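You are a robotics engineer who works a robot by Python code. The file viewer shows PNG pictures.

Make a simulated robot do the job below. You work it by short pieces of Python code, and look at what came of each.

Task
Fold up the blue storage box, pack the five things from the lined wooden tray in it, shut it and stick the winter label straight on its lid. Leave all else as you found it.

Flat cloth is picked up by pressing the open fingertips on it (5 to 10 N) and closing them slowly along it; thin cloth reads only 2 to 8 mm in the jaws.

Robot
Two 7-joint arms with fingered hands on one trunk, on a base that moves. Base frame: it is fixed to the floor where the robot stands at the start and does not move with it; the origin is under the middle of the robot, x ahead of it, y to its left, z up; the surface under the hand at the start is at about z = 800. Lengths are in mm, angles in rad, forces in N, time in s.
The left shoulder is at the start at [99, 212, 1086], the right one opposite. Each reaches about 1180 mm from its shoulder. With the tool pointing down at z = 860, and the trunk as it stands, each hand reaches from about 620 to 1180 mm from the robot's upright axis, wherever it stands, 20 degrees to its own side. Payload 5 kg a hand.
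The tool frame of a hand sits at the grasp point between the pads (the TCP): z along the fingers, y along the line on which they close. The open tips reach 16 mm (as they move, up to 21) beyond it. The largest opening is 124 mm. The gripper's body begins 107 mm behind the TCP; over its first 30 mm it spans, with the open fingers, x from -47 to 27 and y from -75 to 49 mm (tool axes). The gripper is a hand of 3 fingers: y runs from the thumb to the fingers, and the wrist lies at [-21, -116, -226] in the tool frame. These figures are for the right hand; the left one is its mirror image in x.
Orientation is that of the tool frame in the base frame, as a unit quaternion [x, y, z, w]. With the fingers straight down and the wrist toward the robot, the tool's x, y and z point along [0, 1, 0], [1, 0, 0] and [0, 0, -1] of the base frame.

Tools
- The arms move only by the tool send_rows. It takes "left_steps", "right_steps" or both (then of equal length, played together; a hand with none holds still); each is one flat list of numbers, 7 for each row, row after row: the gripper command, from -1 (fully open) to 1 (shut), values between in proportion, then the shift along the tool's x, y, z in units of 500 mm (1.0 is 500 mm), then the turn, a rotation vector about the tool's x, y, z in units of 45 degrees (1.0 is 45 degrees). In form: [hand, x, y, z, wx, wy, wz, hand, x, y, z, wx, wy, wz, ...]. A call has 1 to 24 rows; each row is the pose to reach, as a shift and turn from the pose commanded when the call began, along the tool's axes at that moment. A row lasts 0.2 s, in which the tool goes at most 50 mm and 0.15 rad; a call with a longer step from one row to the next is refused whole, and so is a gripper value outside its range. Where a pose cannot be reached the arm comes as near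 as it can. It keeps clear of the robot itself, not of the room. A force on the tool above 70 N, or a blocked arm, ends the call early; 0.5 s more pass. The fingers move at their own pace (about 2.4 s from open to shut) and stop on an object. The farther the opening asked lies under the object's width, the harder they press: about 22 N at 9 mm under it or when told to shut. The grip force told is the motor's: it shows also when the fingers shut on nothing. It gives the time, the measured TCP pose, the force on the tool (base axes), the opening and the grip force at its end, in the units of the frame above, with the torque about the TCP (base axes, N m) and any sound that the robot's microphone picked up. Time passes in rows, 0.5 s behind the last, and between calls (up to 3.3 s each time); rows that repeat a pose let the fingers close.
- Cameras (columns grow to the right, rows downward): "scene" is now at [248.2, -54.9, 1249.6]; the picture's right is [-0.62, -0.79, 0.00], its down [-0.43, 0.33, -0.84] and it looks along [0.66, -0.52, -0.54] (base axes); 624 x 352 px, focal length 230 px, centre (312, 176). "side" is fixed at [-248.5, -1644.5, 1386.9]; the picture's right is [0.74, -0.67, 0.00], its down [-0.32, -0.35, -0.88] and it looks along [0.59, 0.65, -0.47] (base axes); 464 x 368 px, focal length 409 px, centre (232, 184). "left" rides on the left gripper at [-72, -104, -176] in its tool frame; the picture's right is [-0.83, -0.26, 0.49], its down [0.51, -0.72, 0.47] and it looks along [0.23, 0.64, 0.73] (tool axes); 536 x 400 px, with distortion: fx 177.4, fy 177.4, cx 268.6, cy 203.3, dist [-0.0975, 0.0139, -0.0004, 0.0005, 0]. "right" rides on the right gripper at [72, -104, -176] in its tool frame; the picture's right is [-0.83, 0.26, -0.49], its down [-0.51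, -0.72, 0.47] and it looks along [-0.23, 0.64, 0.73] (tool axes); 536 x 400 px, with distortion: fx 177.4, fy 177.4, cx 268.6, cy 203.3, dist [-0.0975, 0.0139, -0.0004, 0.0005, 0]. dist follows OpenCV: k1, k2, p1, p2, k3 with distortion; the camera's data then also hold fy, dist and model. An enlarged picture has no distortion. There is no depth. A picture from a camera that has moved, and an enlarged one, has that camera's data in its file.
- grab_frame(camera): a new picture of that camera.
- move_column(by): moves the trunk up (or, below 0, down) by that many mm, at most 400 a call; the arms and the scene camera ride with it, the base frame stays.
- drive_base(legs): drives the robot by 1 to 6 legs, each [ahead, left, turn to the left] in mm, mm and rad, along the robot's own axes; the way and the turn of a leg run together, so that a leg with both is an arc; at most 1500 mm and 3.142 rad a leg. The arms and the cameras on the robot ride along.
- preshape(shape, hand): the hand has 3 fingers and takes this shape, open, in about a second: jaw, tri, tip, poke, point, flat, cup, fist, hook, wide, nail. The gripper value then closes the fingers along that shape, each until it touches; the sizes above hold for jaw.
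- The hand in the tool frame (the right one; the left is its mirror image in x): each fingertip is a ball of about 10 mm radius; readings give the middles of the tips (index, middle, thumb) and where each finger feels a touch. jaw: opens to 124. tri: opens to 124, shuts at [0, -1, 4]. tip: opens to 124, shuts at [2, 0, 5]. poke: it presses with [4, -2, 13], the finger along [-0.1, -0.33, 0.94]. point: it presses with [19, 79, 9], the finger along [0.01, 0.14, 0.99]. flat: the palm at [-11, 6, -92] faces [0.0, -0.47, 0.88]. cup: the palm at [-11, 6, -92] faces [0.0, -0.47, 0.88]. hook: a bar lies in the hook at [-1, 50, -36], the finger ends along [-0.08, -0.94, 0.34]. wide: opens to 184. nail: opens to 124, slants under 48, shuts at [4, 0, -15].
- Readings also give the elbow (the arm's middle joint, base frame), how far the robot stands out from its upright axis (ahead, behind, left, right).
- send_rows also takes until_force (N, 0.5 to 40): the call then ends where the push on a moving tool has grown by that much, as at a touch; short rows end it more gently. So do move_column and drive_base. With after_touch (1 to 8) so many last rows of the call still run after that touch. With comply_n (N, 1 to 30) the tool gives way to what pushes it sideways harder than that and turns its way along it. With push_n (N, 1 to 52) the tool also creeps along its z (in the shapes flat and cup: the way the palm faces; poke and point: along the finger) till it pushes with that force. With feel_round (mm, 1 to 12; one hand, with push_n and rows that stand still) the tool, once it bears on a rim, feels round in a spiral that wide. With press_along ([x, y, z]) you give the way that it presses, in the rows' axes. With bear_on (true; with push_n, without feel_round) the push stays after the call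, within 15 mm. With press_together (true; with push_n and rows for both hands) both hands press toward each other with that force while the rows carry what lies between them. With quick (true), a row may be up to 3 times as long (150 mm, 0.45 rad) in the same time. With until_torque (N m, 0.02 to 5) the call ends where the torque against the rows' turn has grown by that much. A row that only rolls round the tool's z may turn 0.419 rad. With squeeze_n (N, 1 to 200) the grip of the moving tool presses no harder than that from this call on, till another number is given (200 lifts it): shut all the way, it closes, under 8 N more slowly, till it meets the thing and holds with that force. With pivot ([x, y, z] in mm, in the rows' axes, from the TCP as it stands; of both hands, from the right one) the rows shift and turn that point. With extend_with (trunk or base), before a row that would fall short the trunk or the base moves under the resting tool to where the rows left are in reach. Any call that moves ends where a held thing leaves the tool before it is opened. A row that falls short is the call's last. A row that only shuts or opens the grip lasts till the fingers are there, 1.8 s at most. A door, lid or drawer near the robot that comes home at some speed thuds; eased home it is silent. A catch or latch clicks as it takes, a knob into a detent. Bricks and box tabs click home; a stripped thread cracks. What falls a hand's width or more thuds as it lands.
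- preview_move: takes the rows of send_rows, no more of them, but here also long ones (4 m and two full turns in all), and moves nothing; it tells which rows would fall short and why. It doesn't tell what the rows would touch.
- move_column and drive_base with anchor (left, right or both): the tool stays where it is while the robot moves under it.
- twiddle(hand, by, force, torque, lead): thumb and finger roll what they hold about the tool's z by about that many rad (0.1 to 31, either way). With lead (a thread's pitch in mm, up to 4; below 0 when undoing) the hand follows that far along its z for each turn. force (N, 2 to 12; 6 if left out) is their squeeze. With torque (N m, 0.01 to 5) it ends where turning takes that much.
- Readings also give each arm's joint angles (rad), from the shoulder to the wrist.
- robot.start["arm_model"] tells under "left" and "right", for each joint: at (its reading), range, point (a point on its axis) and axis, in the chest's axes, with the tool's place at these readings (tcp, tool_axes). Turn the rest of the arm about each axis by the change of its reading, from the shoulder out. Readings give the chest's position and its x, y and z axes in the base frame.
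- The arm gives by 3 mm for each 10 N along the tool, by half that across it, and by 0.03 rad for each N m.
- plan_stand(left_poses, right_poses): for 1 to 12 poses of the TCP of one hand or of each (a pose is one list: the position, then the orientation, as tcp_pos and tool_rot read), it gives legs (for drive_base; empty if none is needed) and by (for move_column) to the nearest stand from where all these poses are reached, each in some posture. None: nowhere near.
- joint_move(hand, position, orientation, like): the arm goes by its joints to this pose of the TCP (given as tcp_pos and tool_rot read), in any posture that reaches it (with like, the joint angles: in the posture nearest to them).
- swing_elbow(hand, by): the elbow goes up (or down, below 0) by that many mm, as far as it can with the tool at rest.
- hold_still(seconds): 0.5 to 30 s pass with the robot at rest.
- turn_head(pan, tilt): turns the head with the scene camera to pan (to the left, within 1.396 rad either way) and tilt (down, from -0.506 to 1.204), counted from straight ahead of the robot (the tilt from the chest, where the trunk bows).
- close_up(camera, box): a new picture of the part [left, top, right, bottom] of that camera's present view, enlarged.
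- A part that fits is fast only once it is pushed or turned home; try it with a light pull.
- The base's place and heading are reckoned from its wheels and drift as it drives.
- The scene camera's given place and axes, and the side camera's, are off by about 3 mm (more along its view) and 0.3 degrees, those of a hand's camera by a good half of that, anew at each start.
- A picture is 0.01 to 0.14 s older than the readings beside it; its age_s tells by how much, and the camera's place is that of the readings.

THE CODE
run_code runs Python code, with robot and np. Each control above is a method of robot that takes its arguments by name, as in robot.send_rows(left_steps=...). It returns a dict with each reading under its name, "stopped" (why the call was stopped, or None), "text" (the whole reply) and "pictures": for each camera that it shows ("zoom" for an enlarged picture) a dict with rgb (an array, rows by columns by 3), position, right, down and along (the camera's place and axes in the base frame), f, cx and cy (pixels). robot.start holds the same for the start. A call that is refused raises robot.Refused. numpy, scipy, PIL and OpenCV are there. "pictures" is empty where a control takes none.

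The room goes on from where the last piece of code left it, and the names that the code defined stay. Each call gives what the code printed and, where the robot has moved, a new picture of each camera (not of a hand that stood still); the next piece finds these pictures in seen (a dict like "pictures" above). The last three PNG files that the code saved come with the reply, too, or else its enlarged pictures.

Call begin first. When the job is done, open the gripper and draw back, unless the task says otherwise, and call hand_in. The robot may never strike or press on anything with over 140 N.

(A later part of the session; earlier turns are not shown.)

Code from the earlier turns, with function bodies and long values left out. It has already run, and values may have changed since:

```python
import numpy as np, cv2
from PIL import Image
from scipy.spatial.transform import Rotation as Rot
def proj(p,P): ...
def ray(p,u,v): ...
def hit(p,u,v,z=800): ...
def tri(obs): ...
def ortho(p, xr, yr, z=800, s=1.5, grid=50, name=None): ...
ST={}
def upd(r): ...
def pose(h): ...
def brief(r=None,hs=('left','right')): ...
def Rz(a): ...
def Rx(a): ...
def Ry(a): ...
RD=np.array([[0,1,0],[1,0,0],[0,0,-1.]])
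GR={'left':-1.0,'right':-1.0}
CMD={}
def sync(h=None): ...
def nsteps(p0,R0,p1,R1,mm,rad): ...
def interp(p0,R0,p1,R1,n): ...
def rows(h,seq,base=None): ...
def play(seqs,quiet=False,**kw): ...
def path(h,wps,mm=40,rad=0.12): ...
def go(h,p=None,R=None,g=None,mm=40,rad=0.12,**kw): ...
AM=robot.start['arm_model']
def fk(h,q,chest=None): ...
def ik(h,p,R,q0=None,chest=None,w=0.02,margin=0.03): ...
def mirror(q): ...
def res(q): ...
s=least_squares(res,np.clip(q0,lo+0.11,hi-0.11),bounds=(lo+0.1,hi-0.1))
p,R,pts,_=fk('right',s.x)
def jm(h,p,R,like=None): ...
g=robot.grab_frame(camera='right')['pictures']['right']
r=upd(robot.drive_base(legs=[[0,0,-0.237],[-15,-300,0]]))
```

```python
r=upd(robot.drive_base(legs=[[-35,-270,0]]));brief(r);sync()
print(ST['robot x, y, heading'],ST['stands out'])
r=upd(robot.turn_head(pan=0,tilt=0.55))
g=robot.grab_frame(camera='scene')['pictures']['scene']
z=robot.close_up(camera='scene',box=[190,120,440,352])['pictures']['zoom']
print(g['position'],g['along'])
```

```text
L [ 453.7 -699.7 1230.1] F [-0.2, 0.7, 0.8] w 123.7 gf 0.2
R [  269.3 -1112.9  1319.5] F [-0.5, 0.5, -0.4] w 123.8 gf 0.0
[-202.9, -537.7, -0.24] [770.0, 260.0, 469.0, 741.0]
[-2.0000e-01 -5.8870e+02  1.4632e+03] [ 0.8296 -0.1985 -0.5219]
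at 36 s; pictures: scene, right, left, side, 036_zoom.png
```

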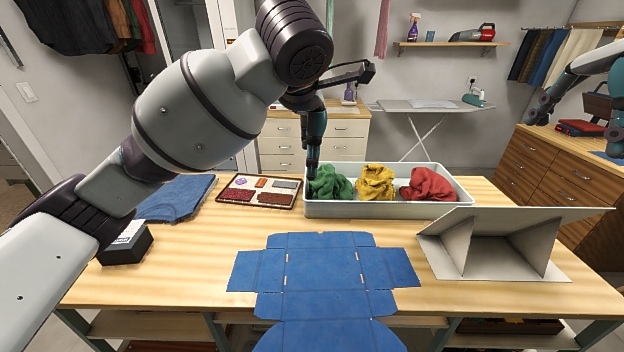

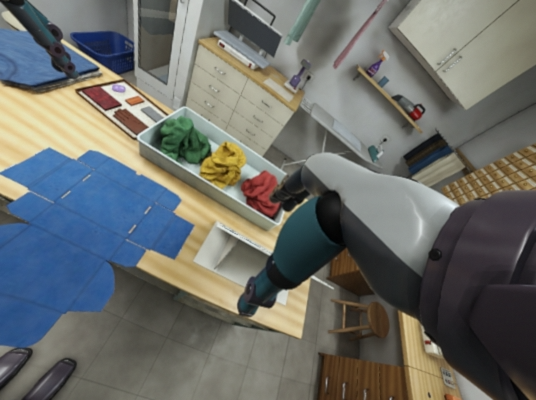

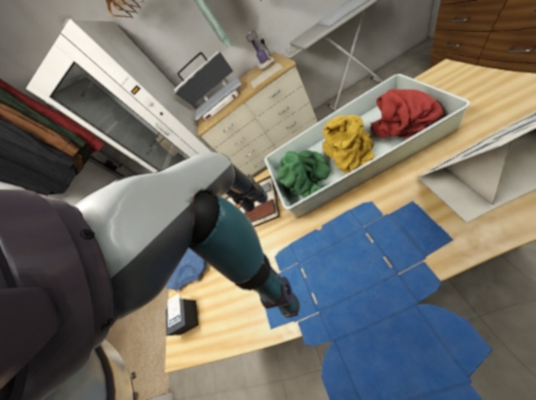

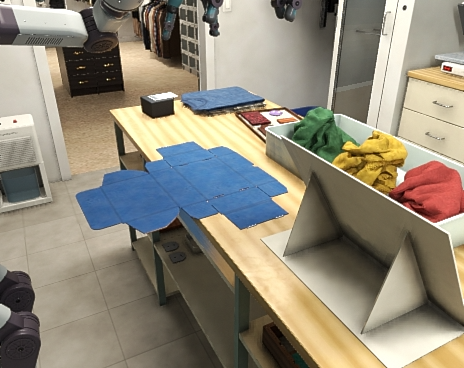

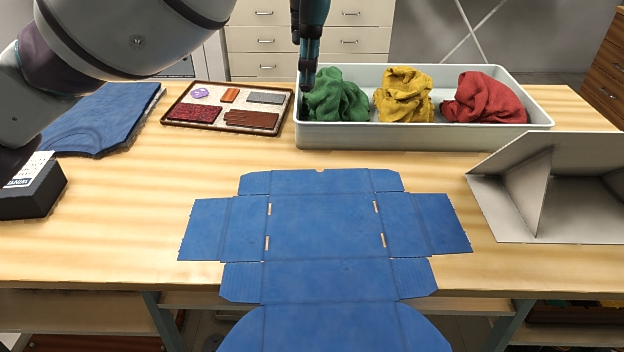

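```python
WO=np.array([479.5,-746,800.]);WR=Rz(-11.5)
def toW(p): return WR.T@(np.asarray(p,float)-WO)
def frW(p): return WR@np.asarray(p,float)+WO
def camW(p):
    q=dict(p);q['position']=toW(p['position'])
    for k in('right','down','along'): q[k]=WR.T@np.asarray(p[k])
    return q
def pose(h): return toW(ST[h+'_tcp_pos']), WR.T@Rot.from_quat(ST[h+'_tool_rot']).as_matrix()
def chestW(): return toW(ST['chest position']), WR.T@np.array(ST['chest axes']).T
_fk=fk
def fk(h,q,chest=None): return _fk(h,q,chest or chestW())
def grab(c): return camW(robot.grab_frame(camera=c)['pictures'][c])
def zoom(c,box): return camW(robot.close_up(camera=c,box=[float(x) for x in box])['pictures']['zoom'])
def zoomat(c,P,half,g=None):
    g=g or grab(c); u,v=proj(g,np.array(P,float)); H,W=g['rgb'].shape[:2]
    hw=half;hh=half*H/W
    u=np.clip(u,hw,W-hw);v=np.clip(v,hh,H-hh)
    return zoom(c,[u-hw,v-hh,u+hw,v+hh])
def save(p,name,s=1):
    im=p['rgb'] if isinstance(p,dict) else p
    if s!=1: im=cv2.resize(im,None,fx=s,fy=s,interpolation=cv2.INTER_CUBIC)
    Image.fromarray(im).save(name)
def tips(h):
    p,R=pose(h); return np.array(ST[h+'_fingertips'])@R.T+p
def brief(r=None,hs=('left','right')):
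    if r is not None and r.get('stopped'): print('STOPPED:',r['stopped'])
    if r is not None:
        for l in r['text'].split('\n'):
            k=l.split(':')[0]
            if k not in r and not l.startswith('at ') and not l.startswith('stop'): print('  #',l)
        for k in r:
            if any(s in k for s in('sound','touch','mean','short','heard','feel')): print('  ',k,r[k])
    for h in hs:
        print(h[0].upper(),np.round(pose(h)[0],1),'F',np.round(WR.T@np.array(ST[h+'_ft_force']),1),'w',ST[h+'_grip_width'],'gf',ST[h+'_grip_force'])
def jm(h,p,R,like=None):
    kw={} if like is None else {'like':[float(x) for x in like]}
    r=upd(robot.joint_move(hand=h,position=[float(x) for x in frW(p)],orientation=[float(x) for x in Rot.from_matrix(WR@R).as_quat()],**kw))
    sync(h);brief(r,(h,));print(ST[h+'_joint angles'],toW(ST[h+'_elbow']).round());return r
def hit(p,u,v,z=0):
    d=ray(p,u,v); t=(z-p['position'][2])/d[2]
    return p['position']+t*d
sync();brief()
r=upd(robot.turn_head(pan=0,tilt=0.85))
z=zoomat('scene',[-100,0,0],125)
ortho(z,(-430,220),(-330,330),z=2,s=1.6,name='o1.png')
print(chestW(), toW([ST['robot x, y, heading'][0],ST['robot x, y, heading'][1],0]))
```

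```text
L [-32.5  40.  429.2] F [0. 0. 0.] w 123.7 gf 0.1
R [-133.4 -404.2  519.5] F [ 0.2 -0.3 -1. ] w 123.8 gf 0.2
(array([-666.42052805,   63.4100922 ,  491.3       ]), array([[ 0.91870087,  0.03526095,  0.39326104],
       [-0.03239076,  0.99939301, -0.0138749 ],
       [-0.3936    ,  0.        ,  0.9193    ]])) [-710.24720447   67.65773085 -800.        ]
at 37 s; pictures: scene, side, o1.png
```

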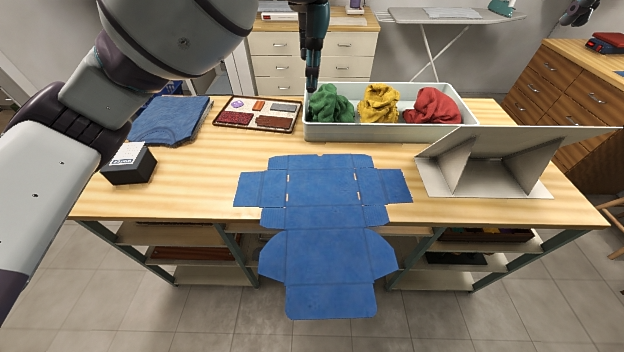

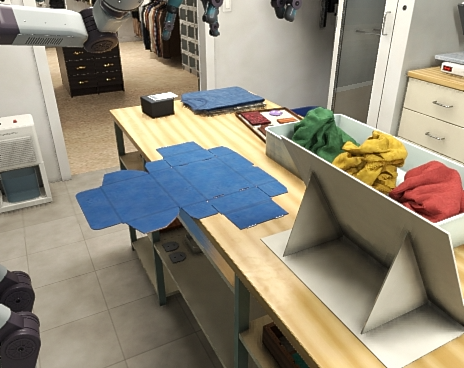

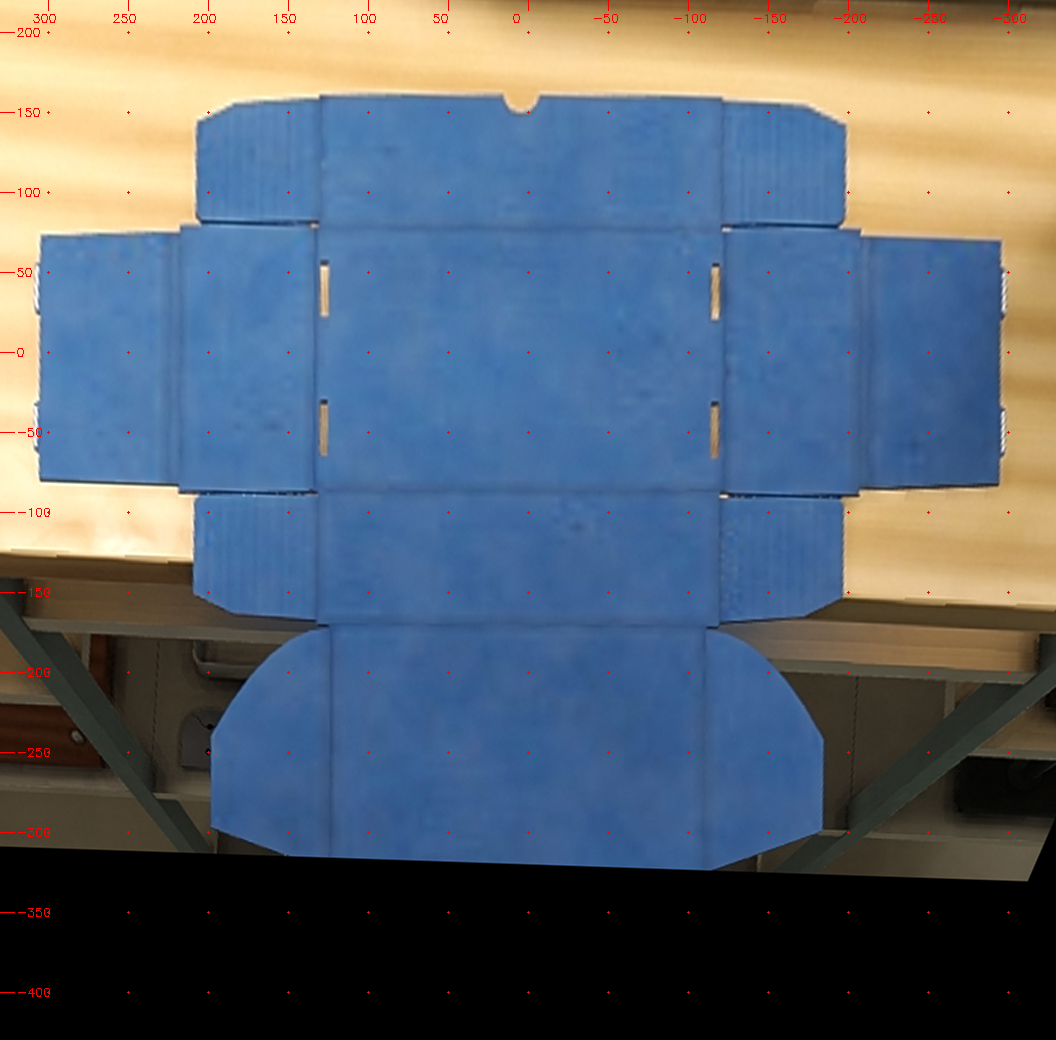

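```python
rng=np.random.default_rng(0)
def ikall(h,p,R,n=25,chest=None):
    lo,hi=np.array(AM[h]['range']).T; out=[]
    for i in range(n):
        q,ep,er=ik(h,np.array(p,float),R,rng.uniform(lo,hi),chest)
        if ep<2 and er<0.01:
            m=np.min(np.minimum(q-lo,hi-q)); el=fk(h,q,chest)[2][3]
            out.append((m,q,el))
    out.sort(key=lambda x:-x[0]); return out
import time;t=time.time()
for h,p,R in [('right',[0,-150,60],Rz(0)@RD),('right',[0,-150,60],Rz(80)@RD),('left',[0,150,60],Rz(0)@RD),('left',[0,150,60],Rz(-80)@RD)]:
    o=ikall(h,p,R,30);print(h,len(o))
    for m,q,el in o[:8]: print('  ',round(m,2),q.round(2),el.round())
print(time.time()-t)
```

```text
right 11
   0.56 [ 1.09  0.8  -0.88  1.95  0.54 -1.32  0.87] [-426. -482.  225.]
   0.41 [ 0.71  0.13 -0.09  1.95  0.11 -1.59  0.11] [-482. -214.   41.]
   0.4 [ 1.83  0.91 -1.83  1.95 -2.47  1.02 -1.8 ] [-354. -517.  427.]
   0.28 [ 1.16  0.84 -0.97  1.95 -2.58  1.29 -2.21] [-418. -493.  248.]
   0.05 [-0.78  2.51  0.57  1.95  0.63 -0.7   1.87] [-285. -428.  605.]
   0.04 [-0.77  2.53  0.55  1.95  0.62 -0.69  1.9 ] [-283. -423.  610.]
   0.04 [ 0.78  0.44 -0.36  1.95 -2.83  1.52 -2.7 ] [-471. -348.   88.]
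   0.03 [-0.77  2.53  0.54  1.95  0.62 -0.68  1.91] [-282. -420.  613.]
right 12
   0.76 [ 1.44  0.87 -1.22  1.59 -1.41  1.06  2.24] [-373. -502.  324.]
   0.7 [ 1.88  0.88 -1.86  1.59  2.08 -0.78 -1.03] [-338. -506.  443.]
   0.64 [ 1.12  0.7  -0.68  1.59 -1.7   1.37  2.24] [-397. -449.  214.]
   0.43 [ 2.07  0.82 -2.14  1.59 -0.83  0.66  1.99] [-319. -491.  496.]
   0.33 [ 2.13  0.79 -2.24  1.59  2.42 -0.62 -1.22] [-311. -481.  516.]
   0.29 [ 2.15  0.78 -2.27  1.59  2.45 -0.61 -1.25] [-309. -478.  523.]
   0.18 [-0.96  2.39  0.81  1.59  2.53 -0.59 -1.3 ] [-304. -471.  535.]
   0.1 [ 0.92  0.19 -0.    1.59  0.88 -1.91 -1.13] [-397. -249.   92.]
left 20
   0.55 [ 1.74  0.77 -1.73  1.97  0.63 -1.21  1.47] [-274.  571.  393.]
   0.46 [ 0.96  0.54 -0.72  1.97  0.32 -1.55  0.83] [-386.  490.  138.]
   0.46 [ 0.96  0.54 -0.72  1.97  0.32 -1.55  0.83] [-386.  490.  138.]
   0.43 [ 2.06  0.68 -2.13  1.97  0.69 -1.05  1.71] [-241.  539.  499.]
   0.4 [ 2.01  0.71 -2.06  1.97 -2.46  1.08 -1.48] [-246.  548.  480.]
   0.38 [ 0.76  0.23 -0.37  1.97  0.08 -1.62  0.45] [-443.  363.   55.]
   0.38 [ 0.69 -0.02 -0.17  1.97 -0.1  -1.62  0.18] [-472.  254.   35.]
   0.38 [ 0.74  0.18 -0.33  1.97  0.05 -1.63  0.4 ] [-449.  344.   49.]
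left 12
   0.84 [ 1.44  0.79 -1.24  1.67  1.58 -1.   -0.65] [-313.  579.  311.]
   0.84 [ 1.26  0.73 -0.98  1.67  1.45 -1.16 -0.66] [-331.  559.  253.]
   0.69 [ 1.89  0.8  -1.87  1.67  1.91 -0.67 -0.73] [-273.  579.  442.]
   0.63 [ 1.08  0.59 -0.66  1.67  1.28 -1.38 -0.71] [-354.  510.  179.]
   0.58 [ 1.87  0.8  -1.84  1.67 -1.25  0.69  2.42] [-275.  581.  435.]
   0.55 [ 1.76  0.81 -1.69  1.67 -1.34  0.77  2.45] [-284.  586.  403.]
   0.44 [ 0.96  0.42 -0.42  1.67  1.12 -1.57 -0.79] [-371.  447.  126.]
   0.1 [ 0.88  0.03  0.    1.67  0.7  -1.91 -1.05] [-389.  280.   75.]
8.061158418655396
at 37 s; pictures: none, as the robot has not moved
```

```python
QN=np.array([1.5,0.85,-1.4,1.8,1.3,-1.0,0.2])
for h,p,R in [('left',[-30,300,330],Rz(-50)@RD),('right',[-100,-120,330],Rz(80)@RD)]:
    q,ep,er=ik(h,np.array(p,float),R,QN);print(q.round(2),ep,er)
    jm(h,np.array(p,float),R,q)
r=upd(robot.preshape(shape='nail',hand='right'));print(ST['right_fingertips'],ST['right_grip_width'])
z=zoomat('scene',[-100,-120,380],70);save(z,'o1.png')
play({'right':[CMD['right']+(0.45,)]*3});print(ST['right_fingertips'],ST['right_grip_width'])
z=zoomat('scene',[-100,-120,350],40);save(z,'o2.png')
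z=zoomat('right',[-100,-120,330],60);save(z,'o3.png')
```

```text
[ 1.78  1.16 -1.18  1.96  1.62 -1.15 -0.05] 0.1957619432818429 0.00040812959288017575
L [-29.6 299.2 330.9] F [-0.3 -0.9 -0.2] w 123.7 gf 0.0
[1.724, 1.154, -1.112, 1.965, 1.599, -1.175, -0.054] [-407.  690.  448.]
[ 1.78  1.02 -1.18  1.97  1.88 -1.25 -0.51] 0.010485231287647001 2.847671327154202e-05
R [ -99.6 -120.6  330. ] F [ 0.2  0.1 -0.3] w 123.8 gf 0.1
[1.749, 1.016, -1.127, 1.974, 1.866, -1.278, -0.504] [-395. -549.  437.]
[[-0.4, 71.2, 2.7], [-13.0, -4.6, -55.0], [0.0, -71.9, 2.3]] 115.8
   left_mean force [-0.09, -0.07, -0.06]
   right_mean force [-0.2, 0.06, -0.02]
R [ -99.5 -120.8  330. ] F [0.  0.3 0.3] w 34.6 gf 0.0
[[3.6, 27.0, -15.6], [-12.8, -4.7, -57.2], [2.8, -28.2, -15.5]] 34.6
at 50 s; pictures: scene, right, left, side, o1.png, o2.png, o3.png
```

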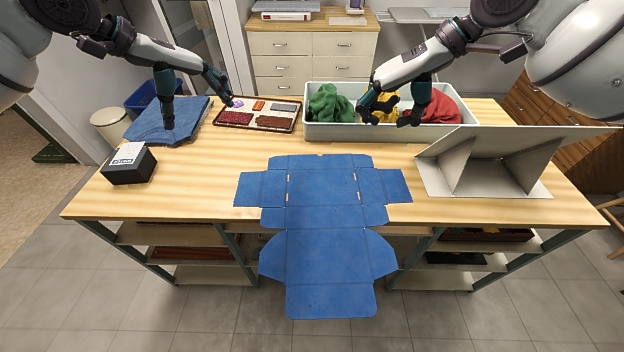

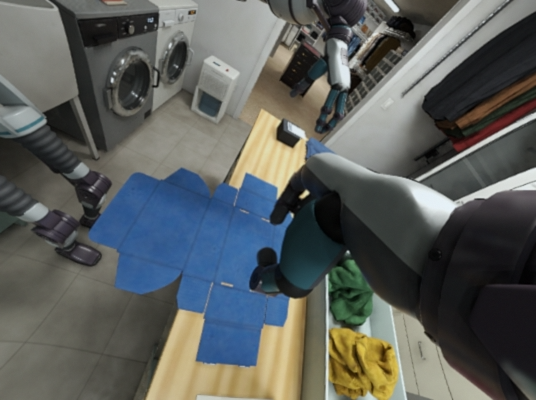

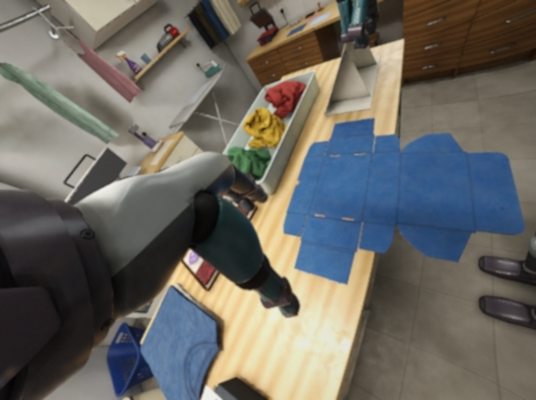

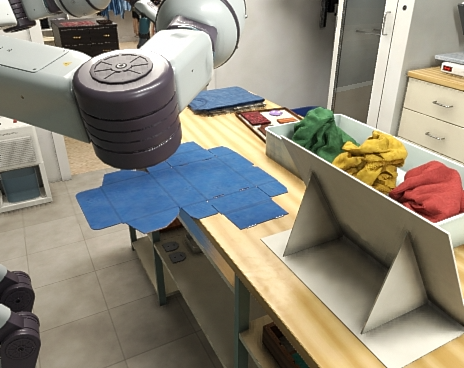

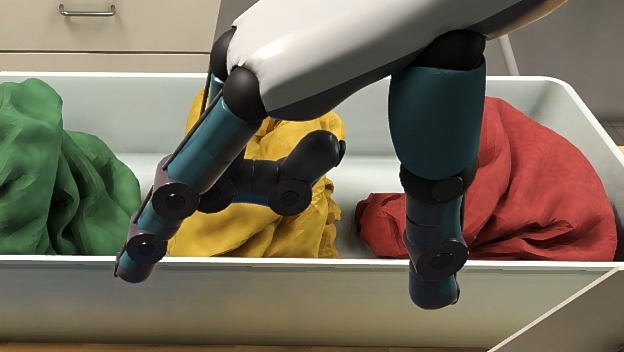

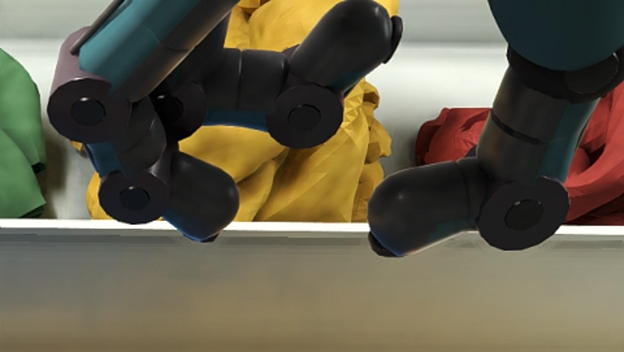

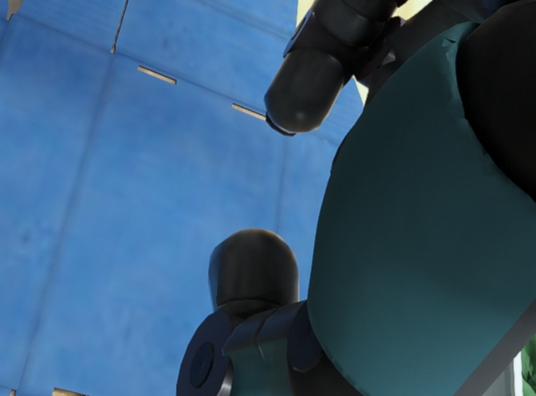

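```python
play({'right':path('right',[([-100,-280,340],None)]),'left':path('left',[([-50,150,200],Rz(-80)@RD),([-50,5,45],Rz(-90)@RD@Rx(1.0))])})
print(tips('left').round(1),ST['left_joint angles'])
r=go('left',[-50,5,5],mm=3,until_force=4)
print(r['text'])
print(tips('left').round(1))
```

```text
R [-100.8 -280.2  341.4] F [-1.2  0.3 -0.5] w 34.6 gf 0.1
L [-52.4   5.6  41.5] F [-0.3  0.5  0.4] w 123.7 gf 0.1
[[-62.2 -65.9  35.9]
 [-37.  -66.5  34. ]
 [-52.3  77.3  40.8]] [1.482, 0.581, -1.349, 1.688, 1.482, -1.011, -0.569]
STOPPED: stopped in row 11 (left hand): the force on the tool changed by as much as was asked; the commanded pose now lies on the row's line, as far along as the tool got
   left_touch [None, [13.0, 75.1, 15.9], None]
L [-51.4   4.7  20.8] F [-1.9  0.9 -0.1] w 123.8 gf 0.0
time_s: 55.2
left_tcp_pos: [430.1, -731.2, 820.8]
left_tool_rot: [0.995, -0.102, 0.0, -0.008]
left_ft_force: [-1.7, 1.3, -0.1]
left_torque: [-0.1, 0.03, -0.03]
left_grip_width: 123.8
left_grip_force: 0.0
left_shape: jaw
left_fingertips: [[-9.9, 71.6, 4.2], [15.6, 72.3, 5.1], [0.1, -71.7, 2.1]]
left_touch: [-, [13.0, 75.1, 15.9], -]
left_joint angles: [1.463, 0.578, -1.365, 1.665, 1.478, -0.979, -0.595]
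left_elbow: [324.9, -209.7, 1082.6]
right_tcp_pos: [323.6, -1000.8, 1140.3]
right_tool_rot: [0.188, 0.982, 0.0, 0.001]
right_ft_force: [0.2, -0.4, -0.6]
right_torque: [0.01, -0.03, 0.03]
right_grip_width: 34.6
right_grip_force: 0.1
right_shape: nail
right_fingertips: [[3.6, 27.0, -15.6], [-13.5, -3.4, -56.4], [2.8, -28.2, -15.5]]
right_joint angles: [1.716, 1.223, -1.066, 1.841, 2.025, -1.395, -0.813]
right_elbow: [-109.4, -1232.3, 1248.7]
left joints allow a turn about the tool's z of: [2.618, -3.142]
trunk travel left (down, up): [-472.0, 91.0]
robot x, y, heading: [-203.0, -538.2, -0.24]
stands out: [741.0, 260.0, 529.0, 738.0]
chest position: [-161.4, -551.7, 1289.8]
chest axes: [[0.8932, -0.2148, -0.3949], [0.2338, 0.9723, 0.0001], [0.384, -0.0924, 0.9187]]
head pan, tilt: [0.002, 0.85]
stops so far: 1
stopped in row 11 (left hand): the force on the tool changed by as much as was asked; the commanded pose now lies on the row's line, as far along as the tool got
[[-61.5 -66.8  15.5]
 [-36.  -67.6  14.5]
 [-51.   76.4  19.8]]
at 55 s; pictures: scene, right, left, side
```

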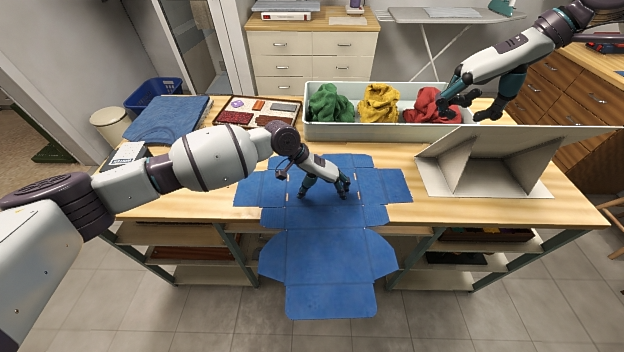

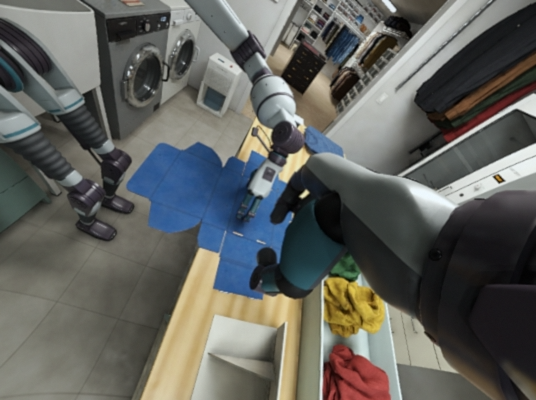

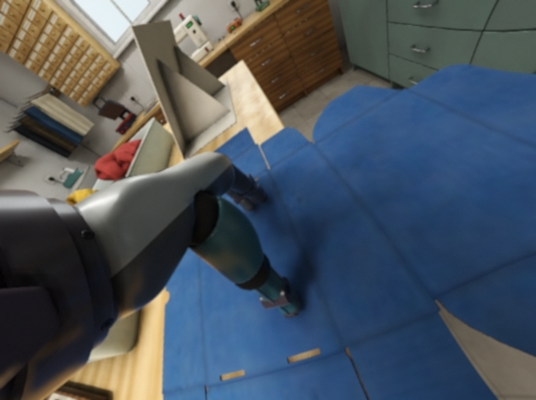

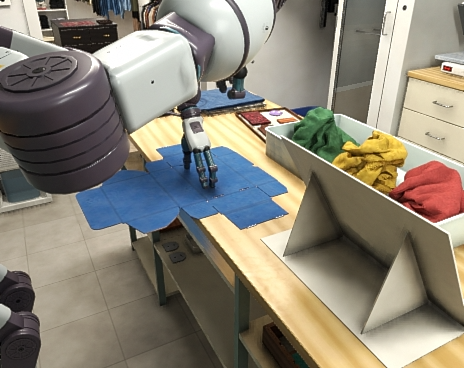

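```python
def touch(h):
    p,R=pose(h); t=ST.get(h+'_touch')
    if not t: return None
    return [None if x is None else (R@np.array(x)+p).round(1).tolist() for x in t]
_upd=upd
def upd(r):
    for k in ('left_touch','right_touch'): ST.pop(k,None)
    return _upd(r)
R0=Rz(-90)@RD@Rx(-1.0)
go('left',[-51,5,22],R0)
r=play({'left':[CMD['left']]*6},push_n=8);print(touch('left'),tips('left').round(1))
p,R=CMD['left']
r=play({'left':path('left',[(p+[6,130,0],None)],mm=10)},push_n=8);print(touch('left'))
```

```text
L [-50.5   6.   21.4] F [0.1 0.1 0.5] w 123.7 gf 0.0
   left_mean force [0.22, 1.11, 5.45]
   left_touch [None, [12.1, 74.0, 14.5], [0.5, -73.8, 11.9]]
   right_mean force [-0.24, 0.19, -0.04]
L [-51.2   6.5  16.8] F [0.1 2.6 8.8] w 123.4 gf 0.1
[None, [-38.6, -67.8, 4.3], [-51.2, 80.0, 3.0]] [[-60.7 -65.2  14.4]
 [-36.  -64.7  14.2]
 [-51.9  79.   13.1]]
   left_touch [None, [12.6, 75.0, 15.8], [-4.9, -72.8, 12.7]]
L [-45.3 134.8  17.7] F [ 0.7 -2.   8.7] w 113.9 gf 0.0
[None, [-32.3, 59.5, 3.6], [-50.5, 207.3, 3.4]]
at 61 s; pictures: scene, left, side
```

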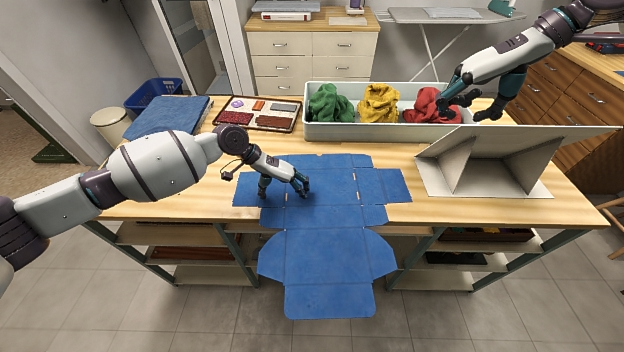

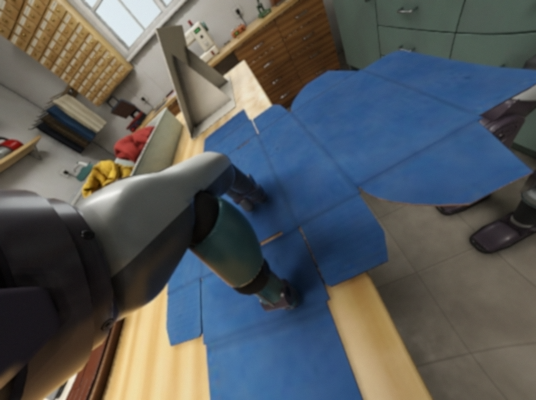

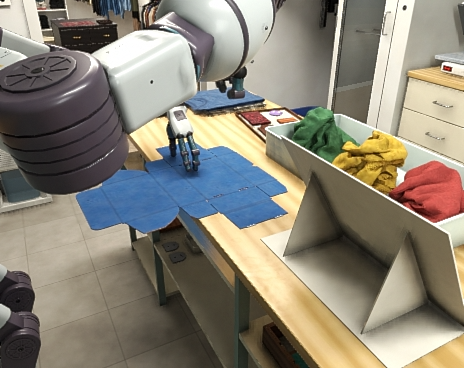

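```python
go('left',[-45,135,60],mm=15)
go('left',[-100,150,260],Rz(-90)@RD)
ims=[]
for sh in ['flat','point','poke','hook','wide','jaw']:
    r=upd(robot.preshape(shape=sh,hand='left'));print(sh,ST['left_fingertips'],ST['left_grip_width'])
    z=zoomat('scene',[-100,130,310],70);ims.append(z['rgb'])
save(np.vstack([np.hstack(ims[0:2]),np.hstack(ims[2:4]),np.hstack(ims[4:6])]),'o1.png')
```

```text
L [-44.2 136.   54.5] F [ 0.7  0.5 -0.1] w 122.7 gf 0.1
L [-99.1 149.1 254.2] F [-0.5 -0.3  1.5] w 121.9 gf 0.0
flat [[-15.9, 114.6, -26.0], [14.5, 126.2, -20.6], [-57.6, 65.0, -56.0]] 0.0
point [[-19.6, 79.9, -1.4], [13.4, -10.0, -63.9], [-24.3, 39.7, -32.9]] 0.0
poke [[-3.2, 7.7, 6.0], [13.5, -3.0, -55.3], [-12.5, -1.5, -46.3]] 0.0
hook [[-11.5, 43.9, -18.4], [15.2, 46.6, -12.0], [-60.6, 61.4, -53.4]] 40.0
wide [[-7.7, 100.5, -18.2], [15.9, 100.5, -17.4], [-6.9, -96.9, -14.3]] 154.0
jaw [[-8.2, 70.9, 4.4], [15.9, 74.7, 4.1], [-1.8, -74.5, 2.0]] 123.9
at 73 s; pictures: scene, left, side, o1.png
```

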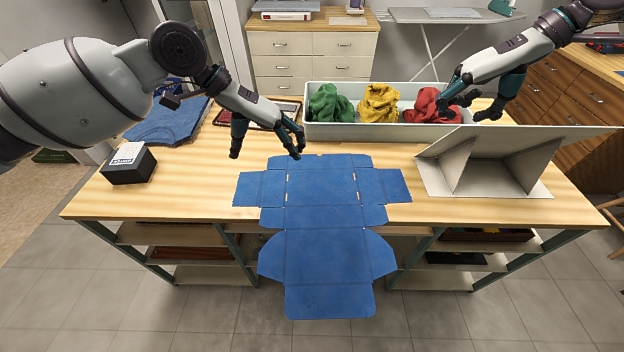

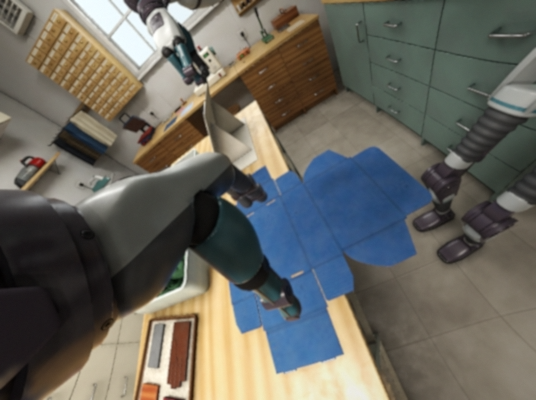

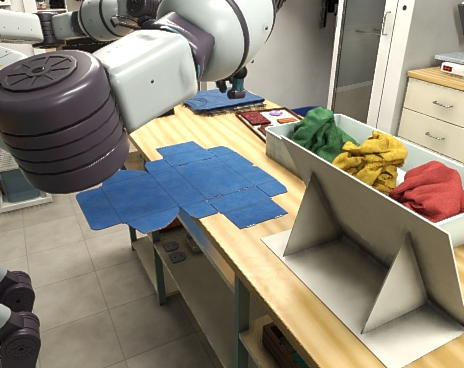

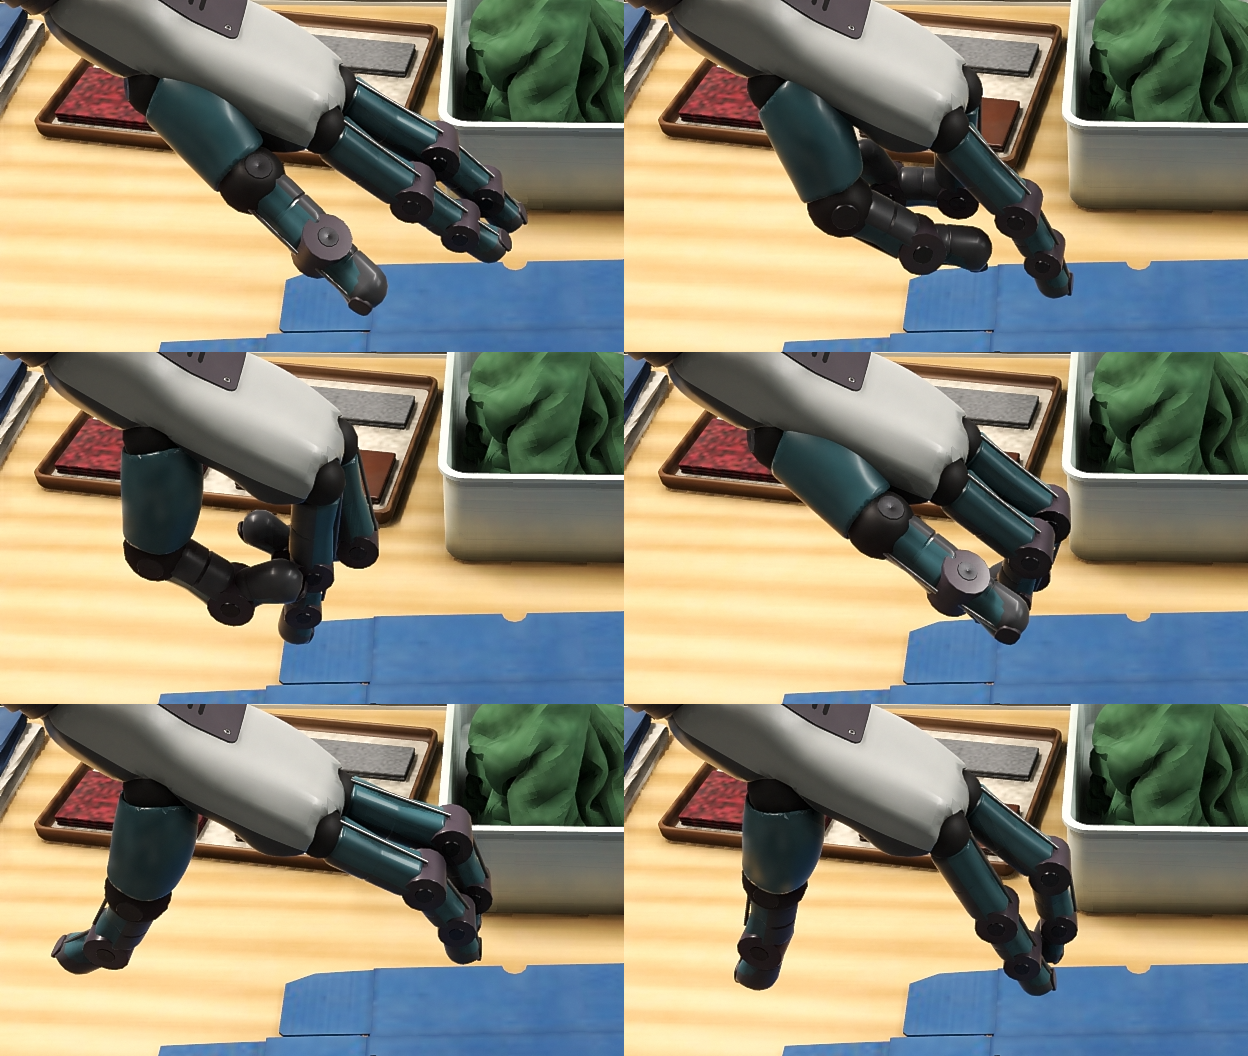

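```python
def autosync(h):
    if np.linalg.norm(ST[h+'_ft_force'])<2.0 and not ST.get(h+'_touch'): sync(h)
_play=play
def play(seqs,quiet=False,**kw):
    r=_play(seqs,quiet=True,**kw)
    for h in seqs:
        p,R=pose(h)
        if np.linalg.norm(p-CMD[h][0])>1.8 : autosync(h)
    if not quiet:
        brief(r,tuple(seqs))
    return r
def brief(r=None,hs=('left','right')):
    if r is not None and r.get('stopped'): print('STOPPED:',r['stopped'][:230])
    if r is not None:
        for l in r['text'].split('\n'):
            k=l.split(':')[0]
            if k not in r and not l.startswith('at ') and not l.startswith('stop'): print('  #',l)
        for k in r:
            if any(s in k for s in('sound','short','heard','feel')): print('  ',k,r[k])
    for h in hs:
        print(h[0].upper(),np.round(pose(h)[0],1),'F',np.round(WR.T@np.array(ST[h+'_ft_force']),1),'w',ST[h+'_grip_width'],'gf',ST[h+'_grip_force'],'touch',touch(h))
def shape(h,s):
    r=upd(robot.preshape(shape=s,hand=h));GR[h]=-1.0;return r
def grip(h,g,n=1,**kw): return play({h:[CMD[h]+(g,)]*n},**kw)
def gw(w): return float(np.clip(1-2*w/124,-1,1))
sync()
shape('right','poke');shape('left','nail')
RR=Rz(80)@RD;RL=Rz(-90)@RD
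play({'right':path('right',[([0,-60,200],RR),([0,-40,35],RR)]),'left':path('left',[([-4,320,200],RL,gw(40)),([-4,320,30],RL,gw(40))])})
print(ST['right_fingertips'],ST['left_fingertips'])
go('right',[0,-40,10],mm=3,until_force=3)
play({'right':[CMD['right']]*8},push_n=12,bear_on=True)
go('left',[-4,340,30])
go('left',[-4,340,0],mm=2,until_force=2);print(ST.get('left_touch'),ST['left_fingertips'])
z=zoomat('scene',[-4,330,20],35);save(z,'o1.png')
```

```text
R [ -0.  -40.4  35. ] F [ 0.9 -0.2 -0.2] w 0.0 gf 0.1 touch None
L [ -2.7 321.5  30.6] F [ 0.1 -0.2  0. ] w 40.9 gf 0.0 touch None
[[4.6, 2.3, 5.1], [-13.4, -4.0, -56.8], [7.9, -4.3, -50.0]] [[-4.3, 30.4, -14.2], [13.0, -4.8, -55.6], [-2.4, -30.9, -16.8]]
STOPPED: stopped in row 8 (right hand): the force on the tool changed by as much as was asked; the commanded pose now lies on the row's line, as far along as the tool got
R [ -0.  -41.1  18.5] F [0.1 0.2 1. ] w 0.0 gf 0.0 touch [[-8.3, -34.3, 3.8], None, None]
R [  0.5 -41.1  18.2] F [-0.6  2.9 10.1] w 0.0 gf 0.0 touch [[-5.8, -33.3, 3.1], None, None]
L [ -6.5 340.1  30.9] F [ 0.3 -0.6  0. ] w 40.9 gf 0.1 touch None
L [-2.1e+00  3.4e+02  1.0e-01] F [-1.   0.3 -0.8] w 40.9 gf 0.0 touch None
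None [[-4.3, 30.4, -14.2], [13.0, -4.8, -55.6], [-2.4, -30.9, -16.8]]
at 88 s; pictures: scene, right, left, side, o1.png
```

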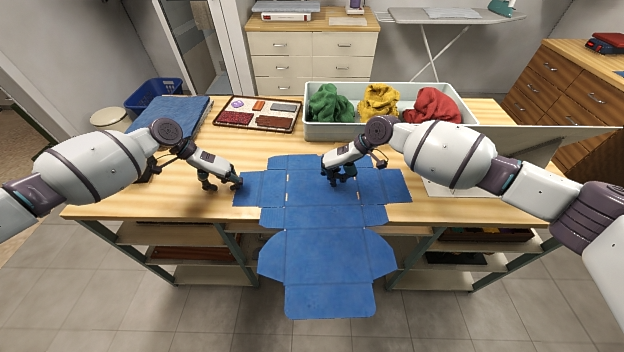

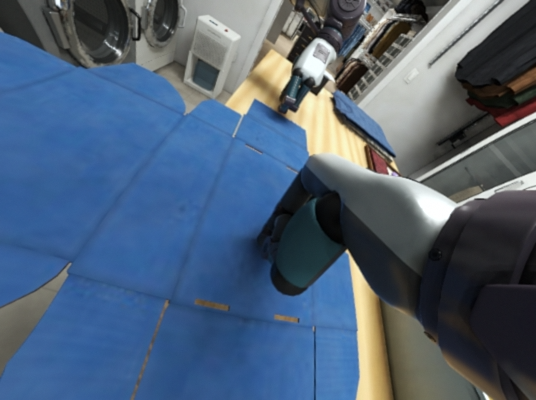

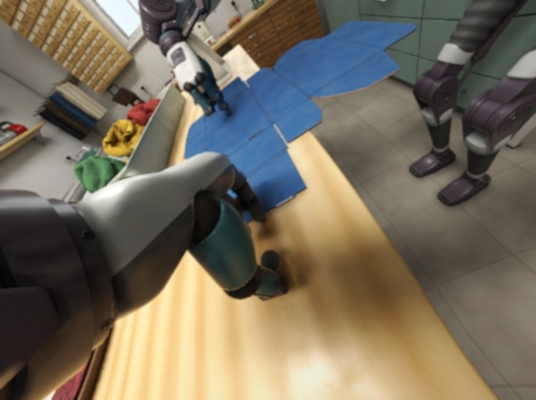

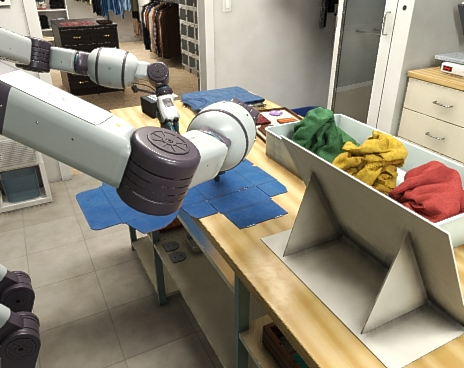

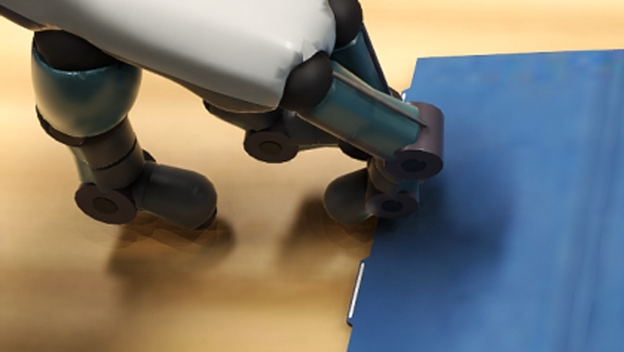

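```python
RL=Rz(-90)@RD@Rx(-8)
go('left',[-4,345,4],RL)
go('left',[-4,345,-12],mm=1.5,until_force=2);print(ST.get('left_touch'),ST['left_fingertips'],tips('left').round(1))
play({'left':[CMD['left']]*4},push_n=2);print(ST.get('left_touch'),ST['left_fingertips'],tips('left').round(1))
z=zoomat('left',[-4,365,5],40);save(z,'o1.png')
```

```text
L [ -3.3 345.    4.2] F [0.3 0.5 0.6] w 40.9 gf 0.1 touch None
STOPPED: stopped in row 7 (left hand): the force on the tool changed by as much as was asked; the commanded pose now lies on the row's line, as far along as the tool got
L [ -4.2 344.   -0.8] F [-1.3 -0.1  1.9] w 40.9 gf 0.0 touch [None, None, [-6.6, 376.8, 0.6]]
[None, None, [-2.5, -32.3, -5.9]] [[-4.3, 30.4, -14.2], [13.0, -4.8, -55.6], [-2.4, -30.9, -16.8]] [[ -8.5 315.8  17.5]
 [  9.  356.4  53.6]
 [ -6.5 376.9  11.6]]
L [ -4.2 344.2  -1.7] F [ 0.9 -0.   1.1] w 40.4 gf 0.1 touch [None, None, [-5.4, 376.4, 0.2]]
[None, None, [-1.3, -31.7, -6.2]] [[-4.3, 30.4, -14.2], [13.0, -4.8, -55.6], [-1.9, -31.5, -16.4]] [[ -8.5 316.   16.5]
 [  9.1 356.4  52.7]
 [ -6.  377.6  10.3]]
at 92 s; pictures: scene, left, side, o1.png
```

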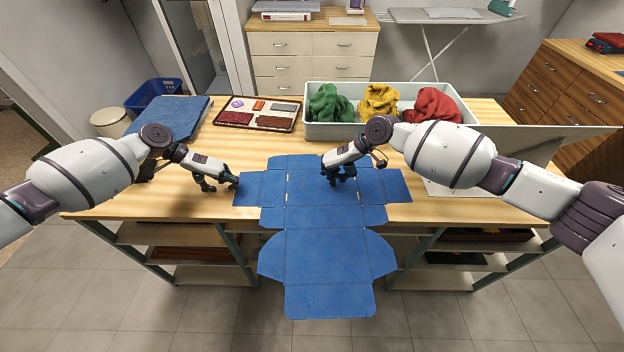

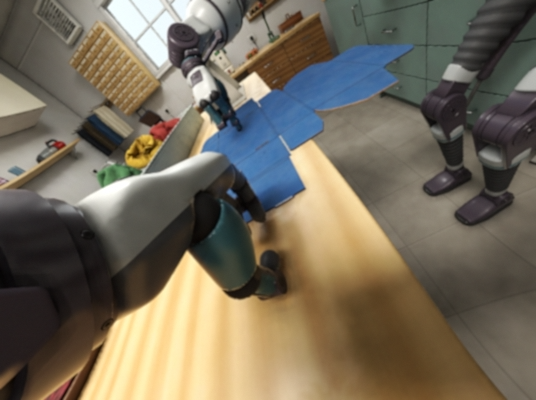

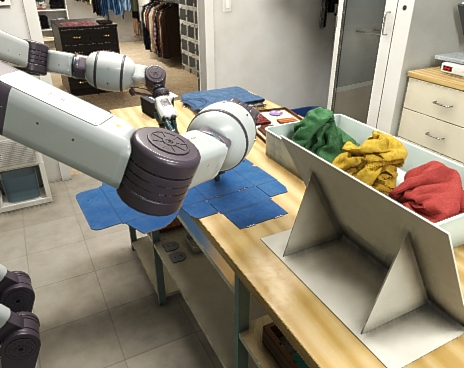

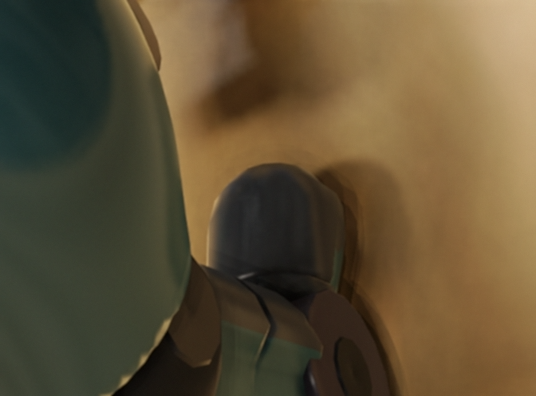

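```python
def slide(h,d,mm=4,**kw):
    p,R=CMD[h]; return play({h:path(h,[(p+np.array(d,float),None)],mm=mm)},**kw)
slide('left',[0,-48,0],mm=8,push_n=2);print(tips('left')[2].round(1))
for i in range(4):
    slide('left',[0,-5,0],mm=2.5,push_n=2);print(tips('left')[2].round(1))
z=zoomat('left',[-4,305,5],40);save(z,'o1.png')
z=zoomat('scene',[-4,280,10],35);save(z,'o2.png')
```

```text
L [ -3.9 296.9  -2.3] F [-0.7  0.9  2.5] w 40.0 gf 0.0 touch [None, None, [-6.7, 329.0, -0.8]]
[ -7.3 329.5  10.1]
L [ -3.  291.8  -0.9] F [0.5 0.7 3. ] w 39.8 gf 0.1 touch [None, None, [-5.2, 324.7, 0.6]]
[ -4.2 325.2  11.4]
L [ -3.4 286.5  -1.5] F [-0.   1.2  1.3] w 39.8 gf 0.1 touch [None, None, [-6.7, 319.0, 0.7]]
[ -6.6 320.   10.3]
L [ -5.  281.5  -2.4] F [-0.4  0.2  1.7] w 39.8 gf 0.0 touch [None, None, [-7.9, 313.6, -0.4]]
[ -8.3 314.9   9.4]
L [ -3.9 277.8  -0.9] F [-1.1  3.5  1.2] w 40.4 gf 0.1 touch [None, None, [-3.3, 305.9, 1.8]]
[ -6.6 311.2  10.7]
at 97 s; pictures: scene, left, side, o1.png, o2.png
```

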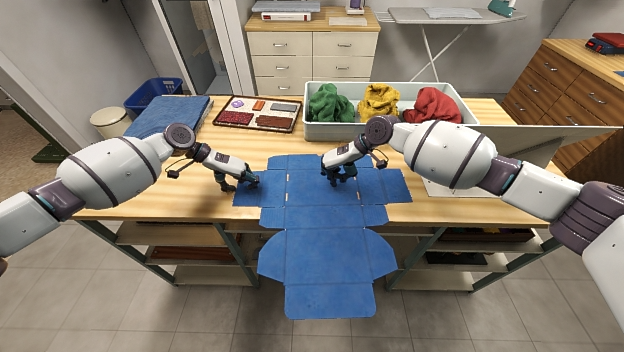

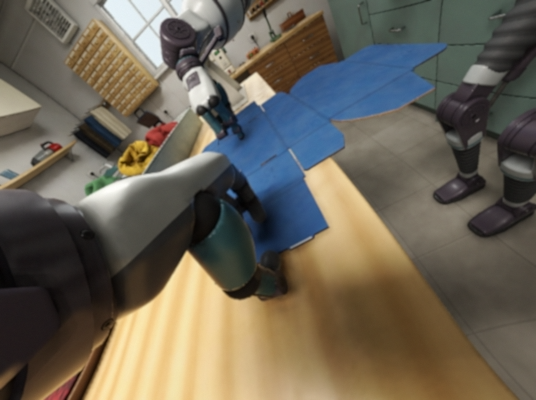

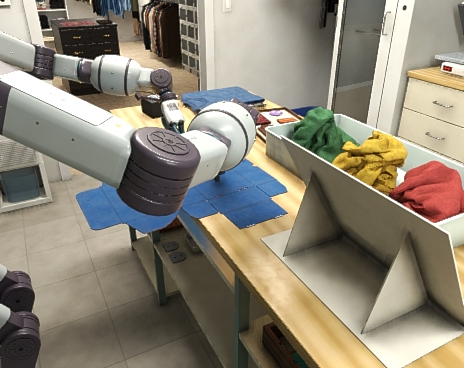

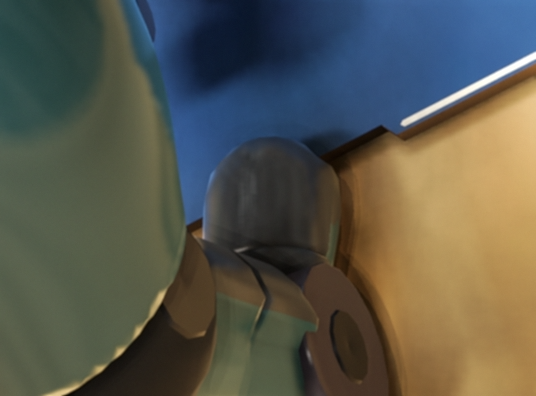

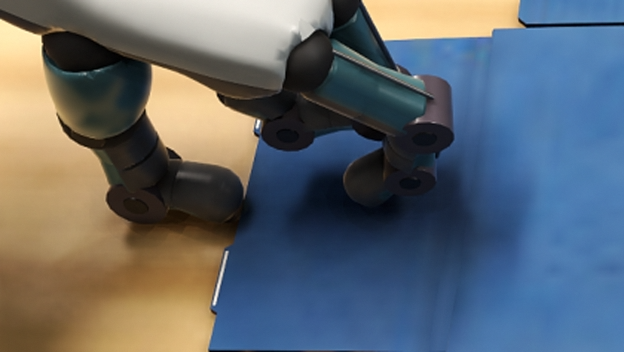

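```python
slide('left',[0,-2,0],mm=1,push_n=2);print(tips('left')[2].round(1))
for i in range(3):
    slide('left',[0,-0.7,5],mm=2);print(tips('left')[2].round(1))
z=zoomat('left',[-4,305,10],50);save(z,'o1.png')
z=zoomat('scene',[-4,280,10],35);save(z,'o2.png')
```

```text
L [ -3.1 275.8  -1.1] F [1.2 5.6 1.8] w 40.6 gf 0.1 touch [None, None, [-1.5, 303.2, -0.2]]
[ -6.2 309.6  10.6]
L [ -4.2 275.6   3.3] F [-0.2  7.3 -0.5] w 40.2 gf 0.1 touch [None, None, [-0.9, 300.6, 4.1]]
[ -7.4 309.4  15. ]
L [ -4.1 276.4   7.6] F [0.6 8.  0. ] w 40.2 gf 0.0 touch [None, None, [-2.3, 301.2, 10.2]]
[ -6.5 308.6  19.3]
L [ -4.4 274.5  13. ] F [-0.3  9.7  1.5] w 40.0 gf 0.1 touch [None, None, [-2.7, 298.3, 16.5]]
[ -6.9 308.5  24.9]
at 102 s; pictures: scene, left, side, o1.png, o2.png
```

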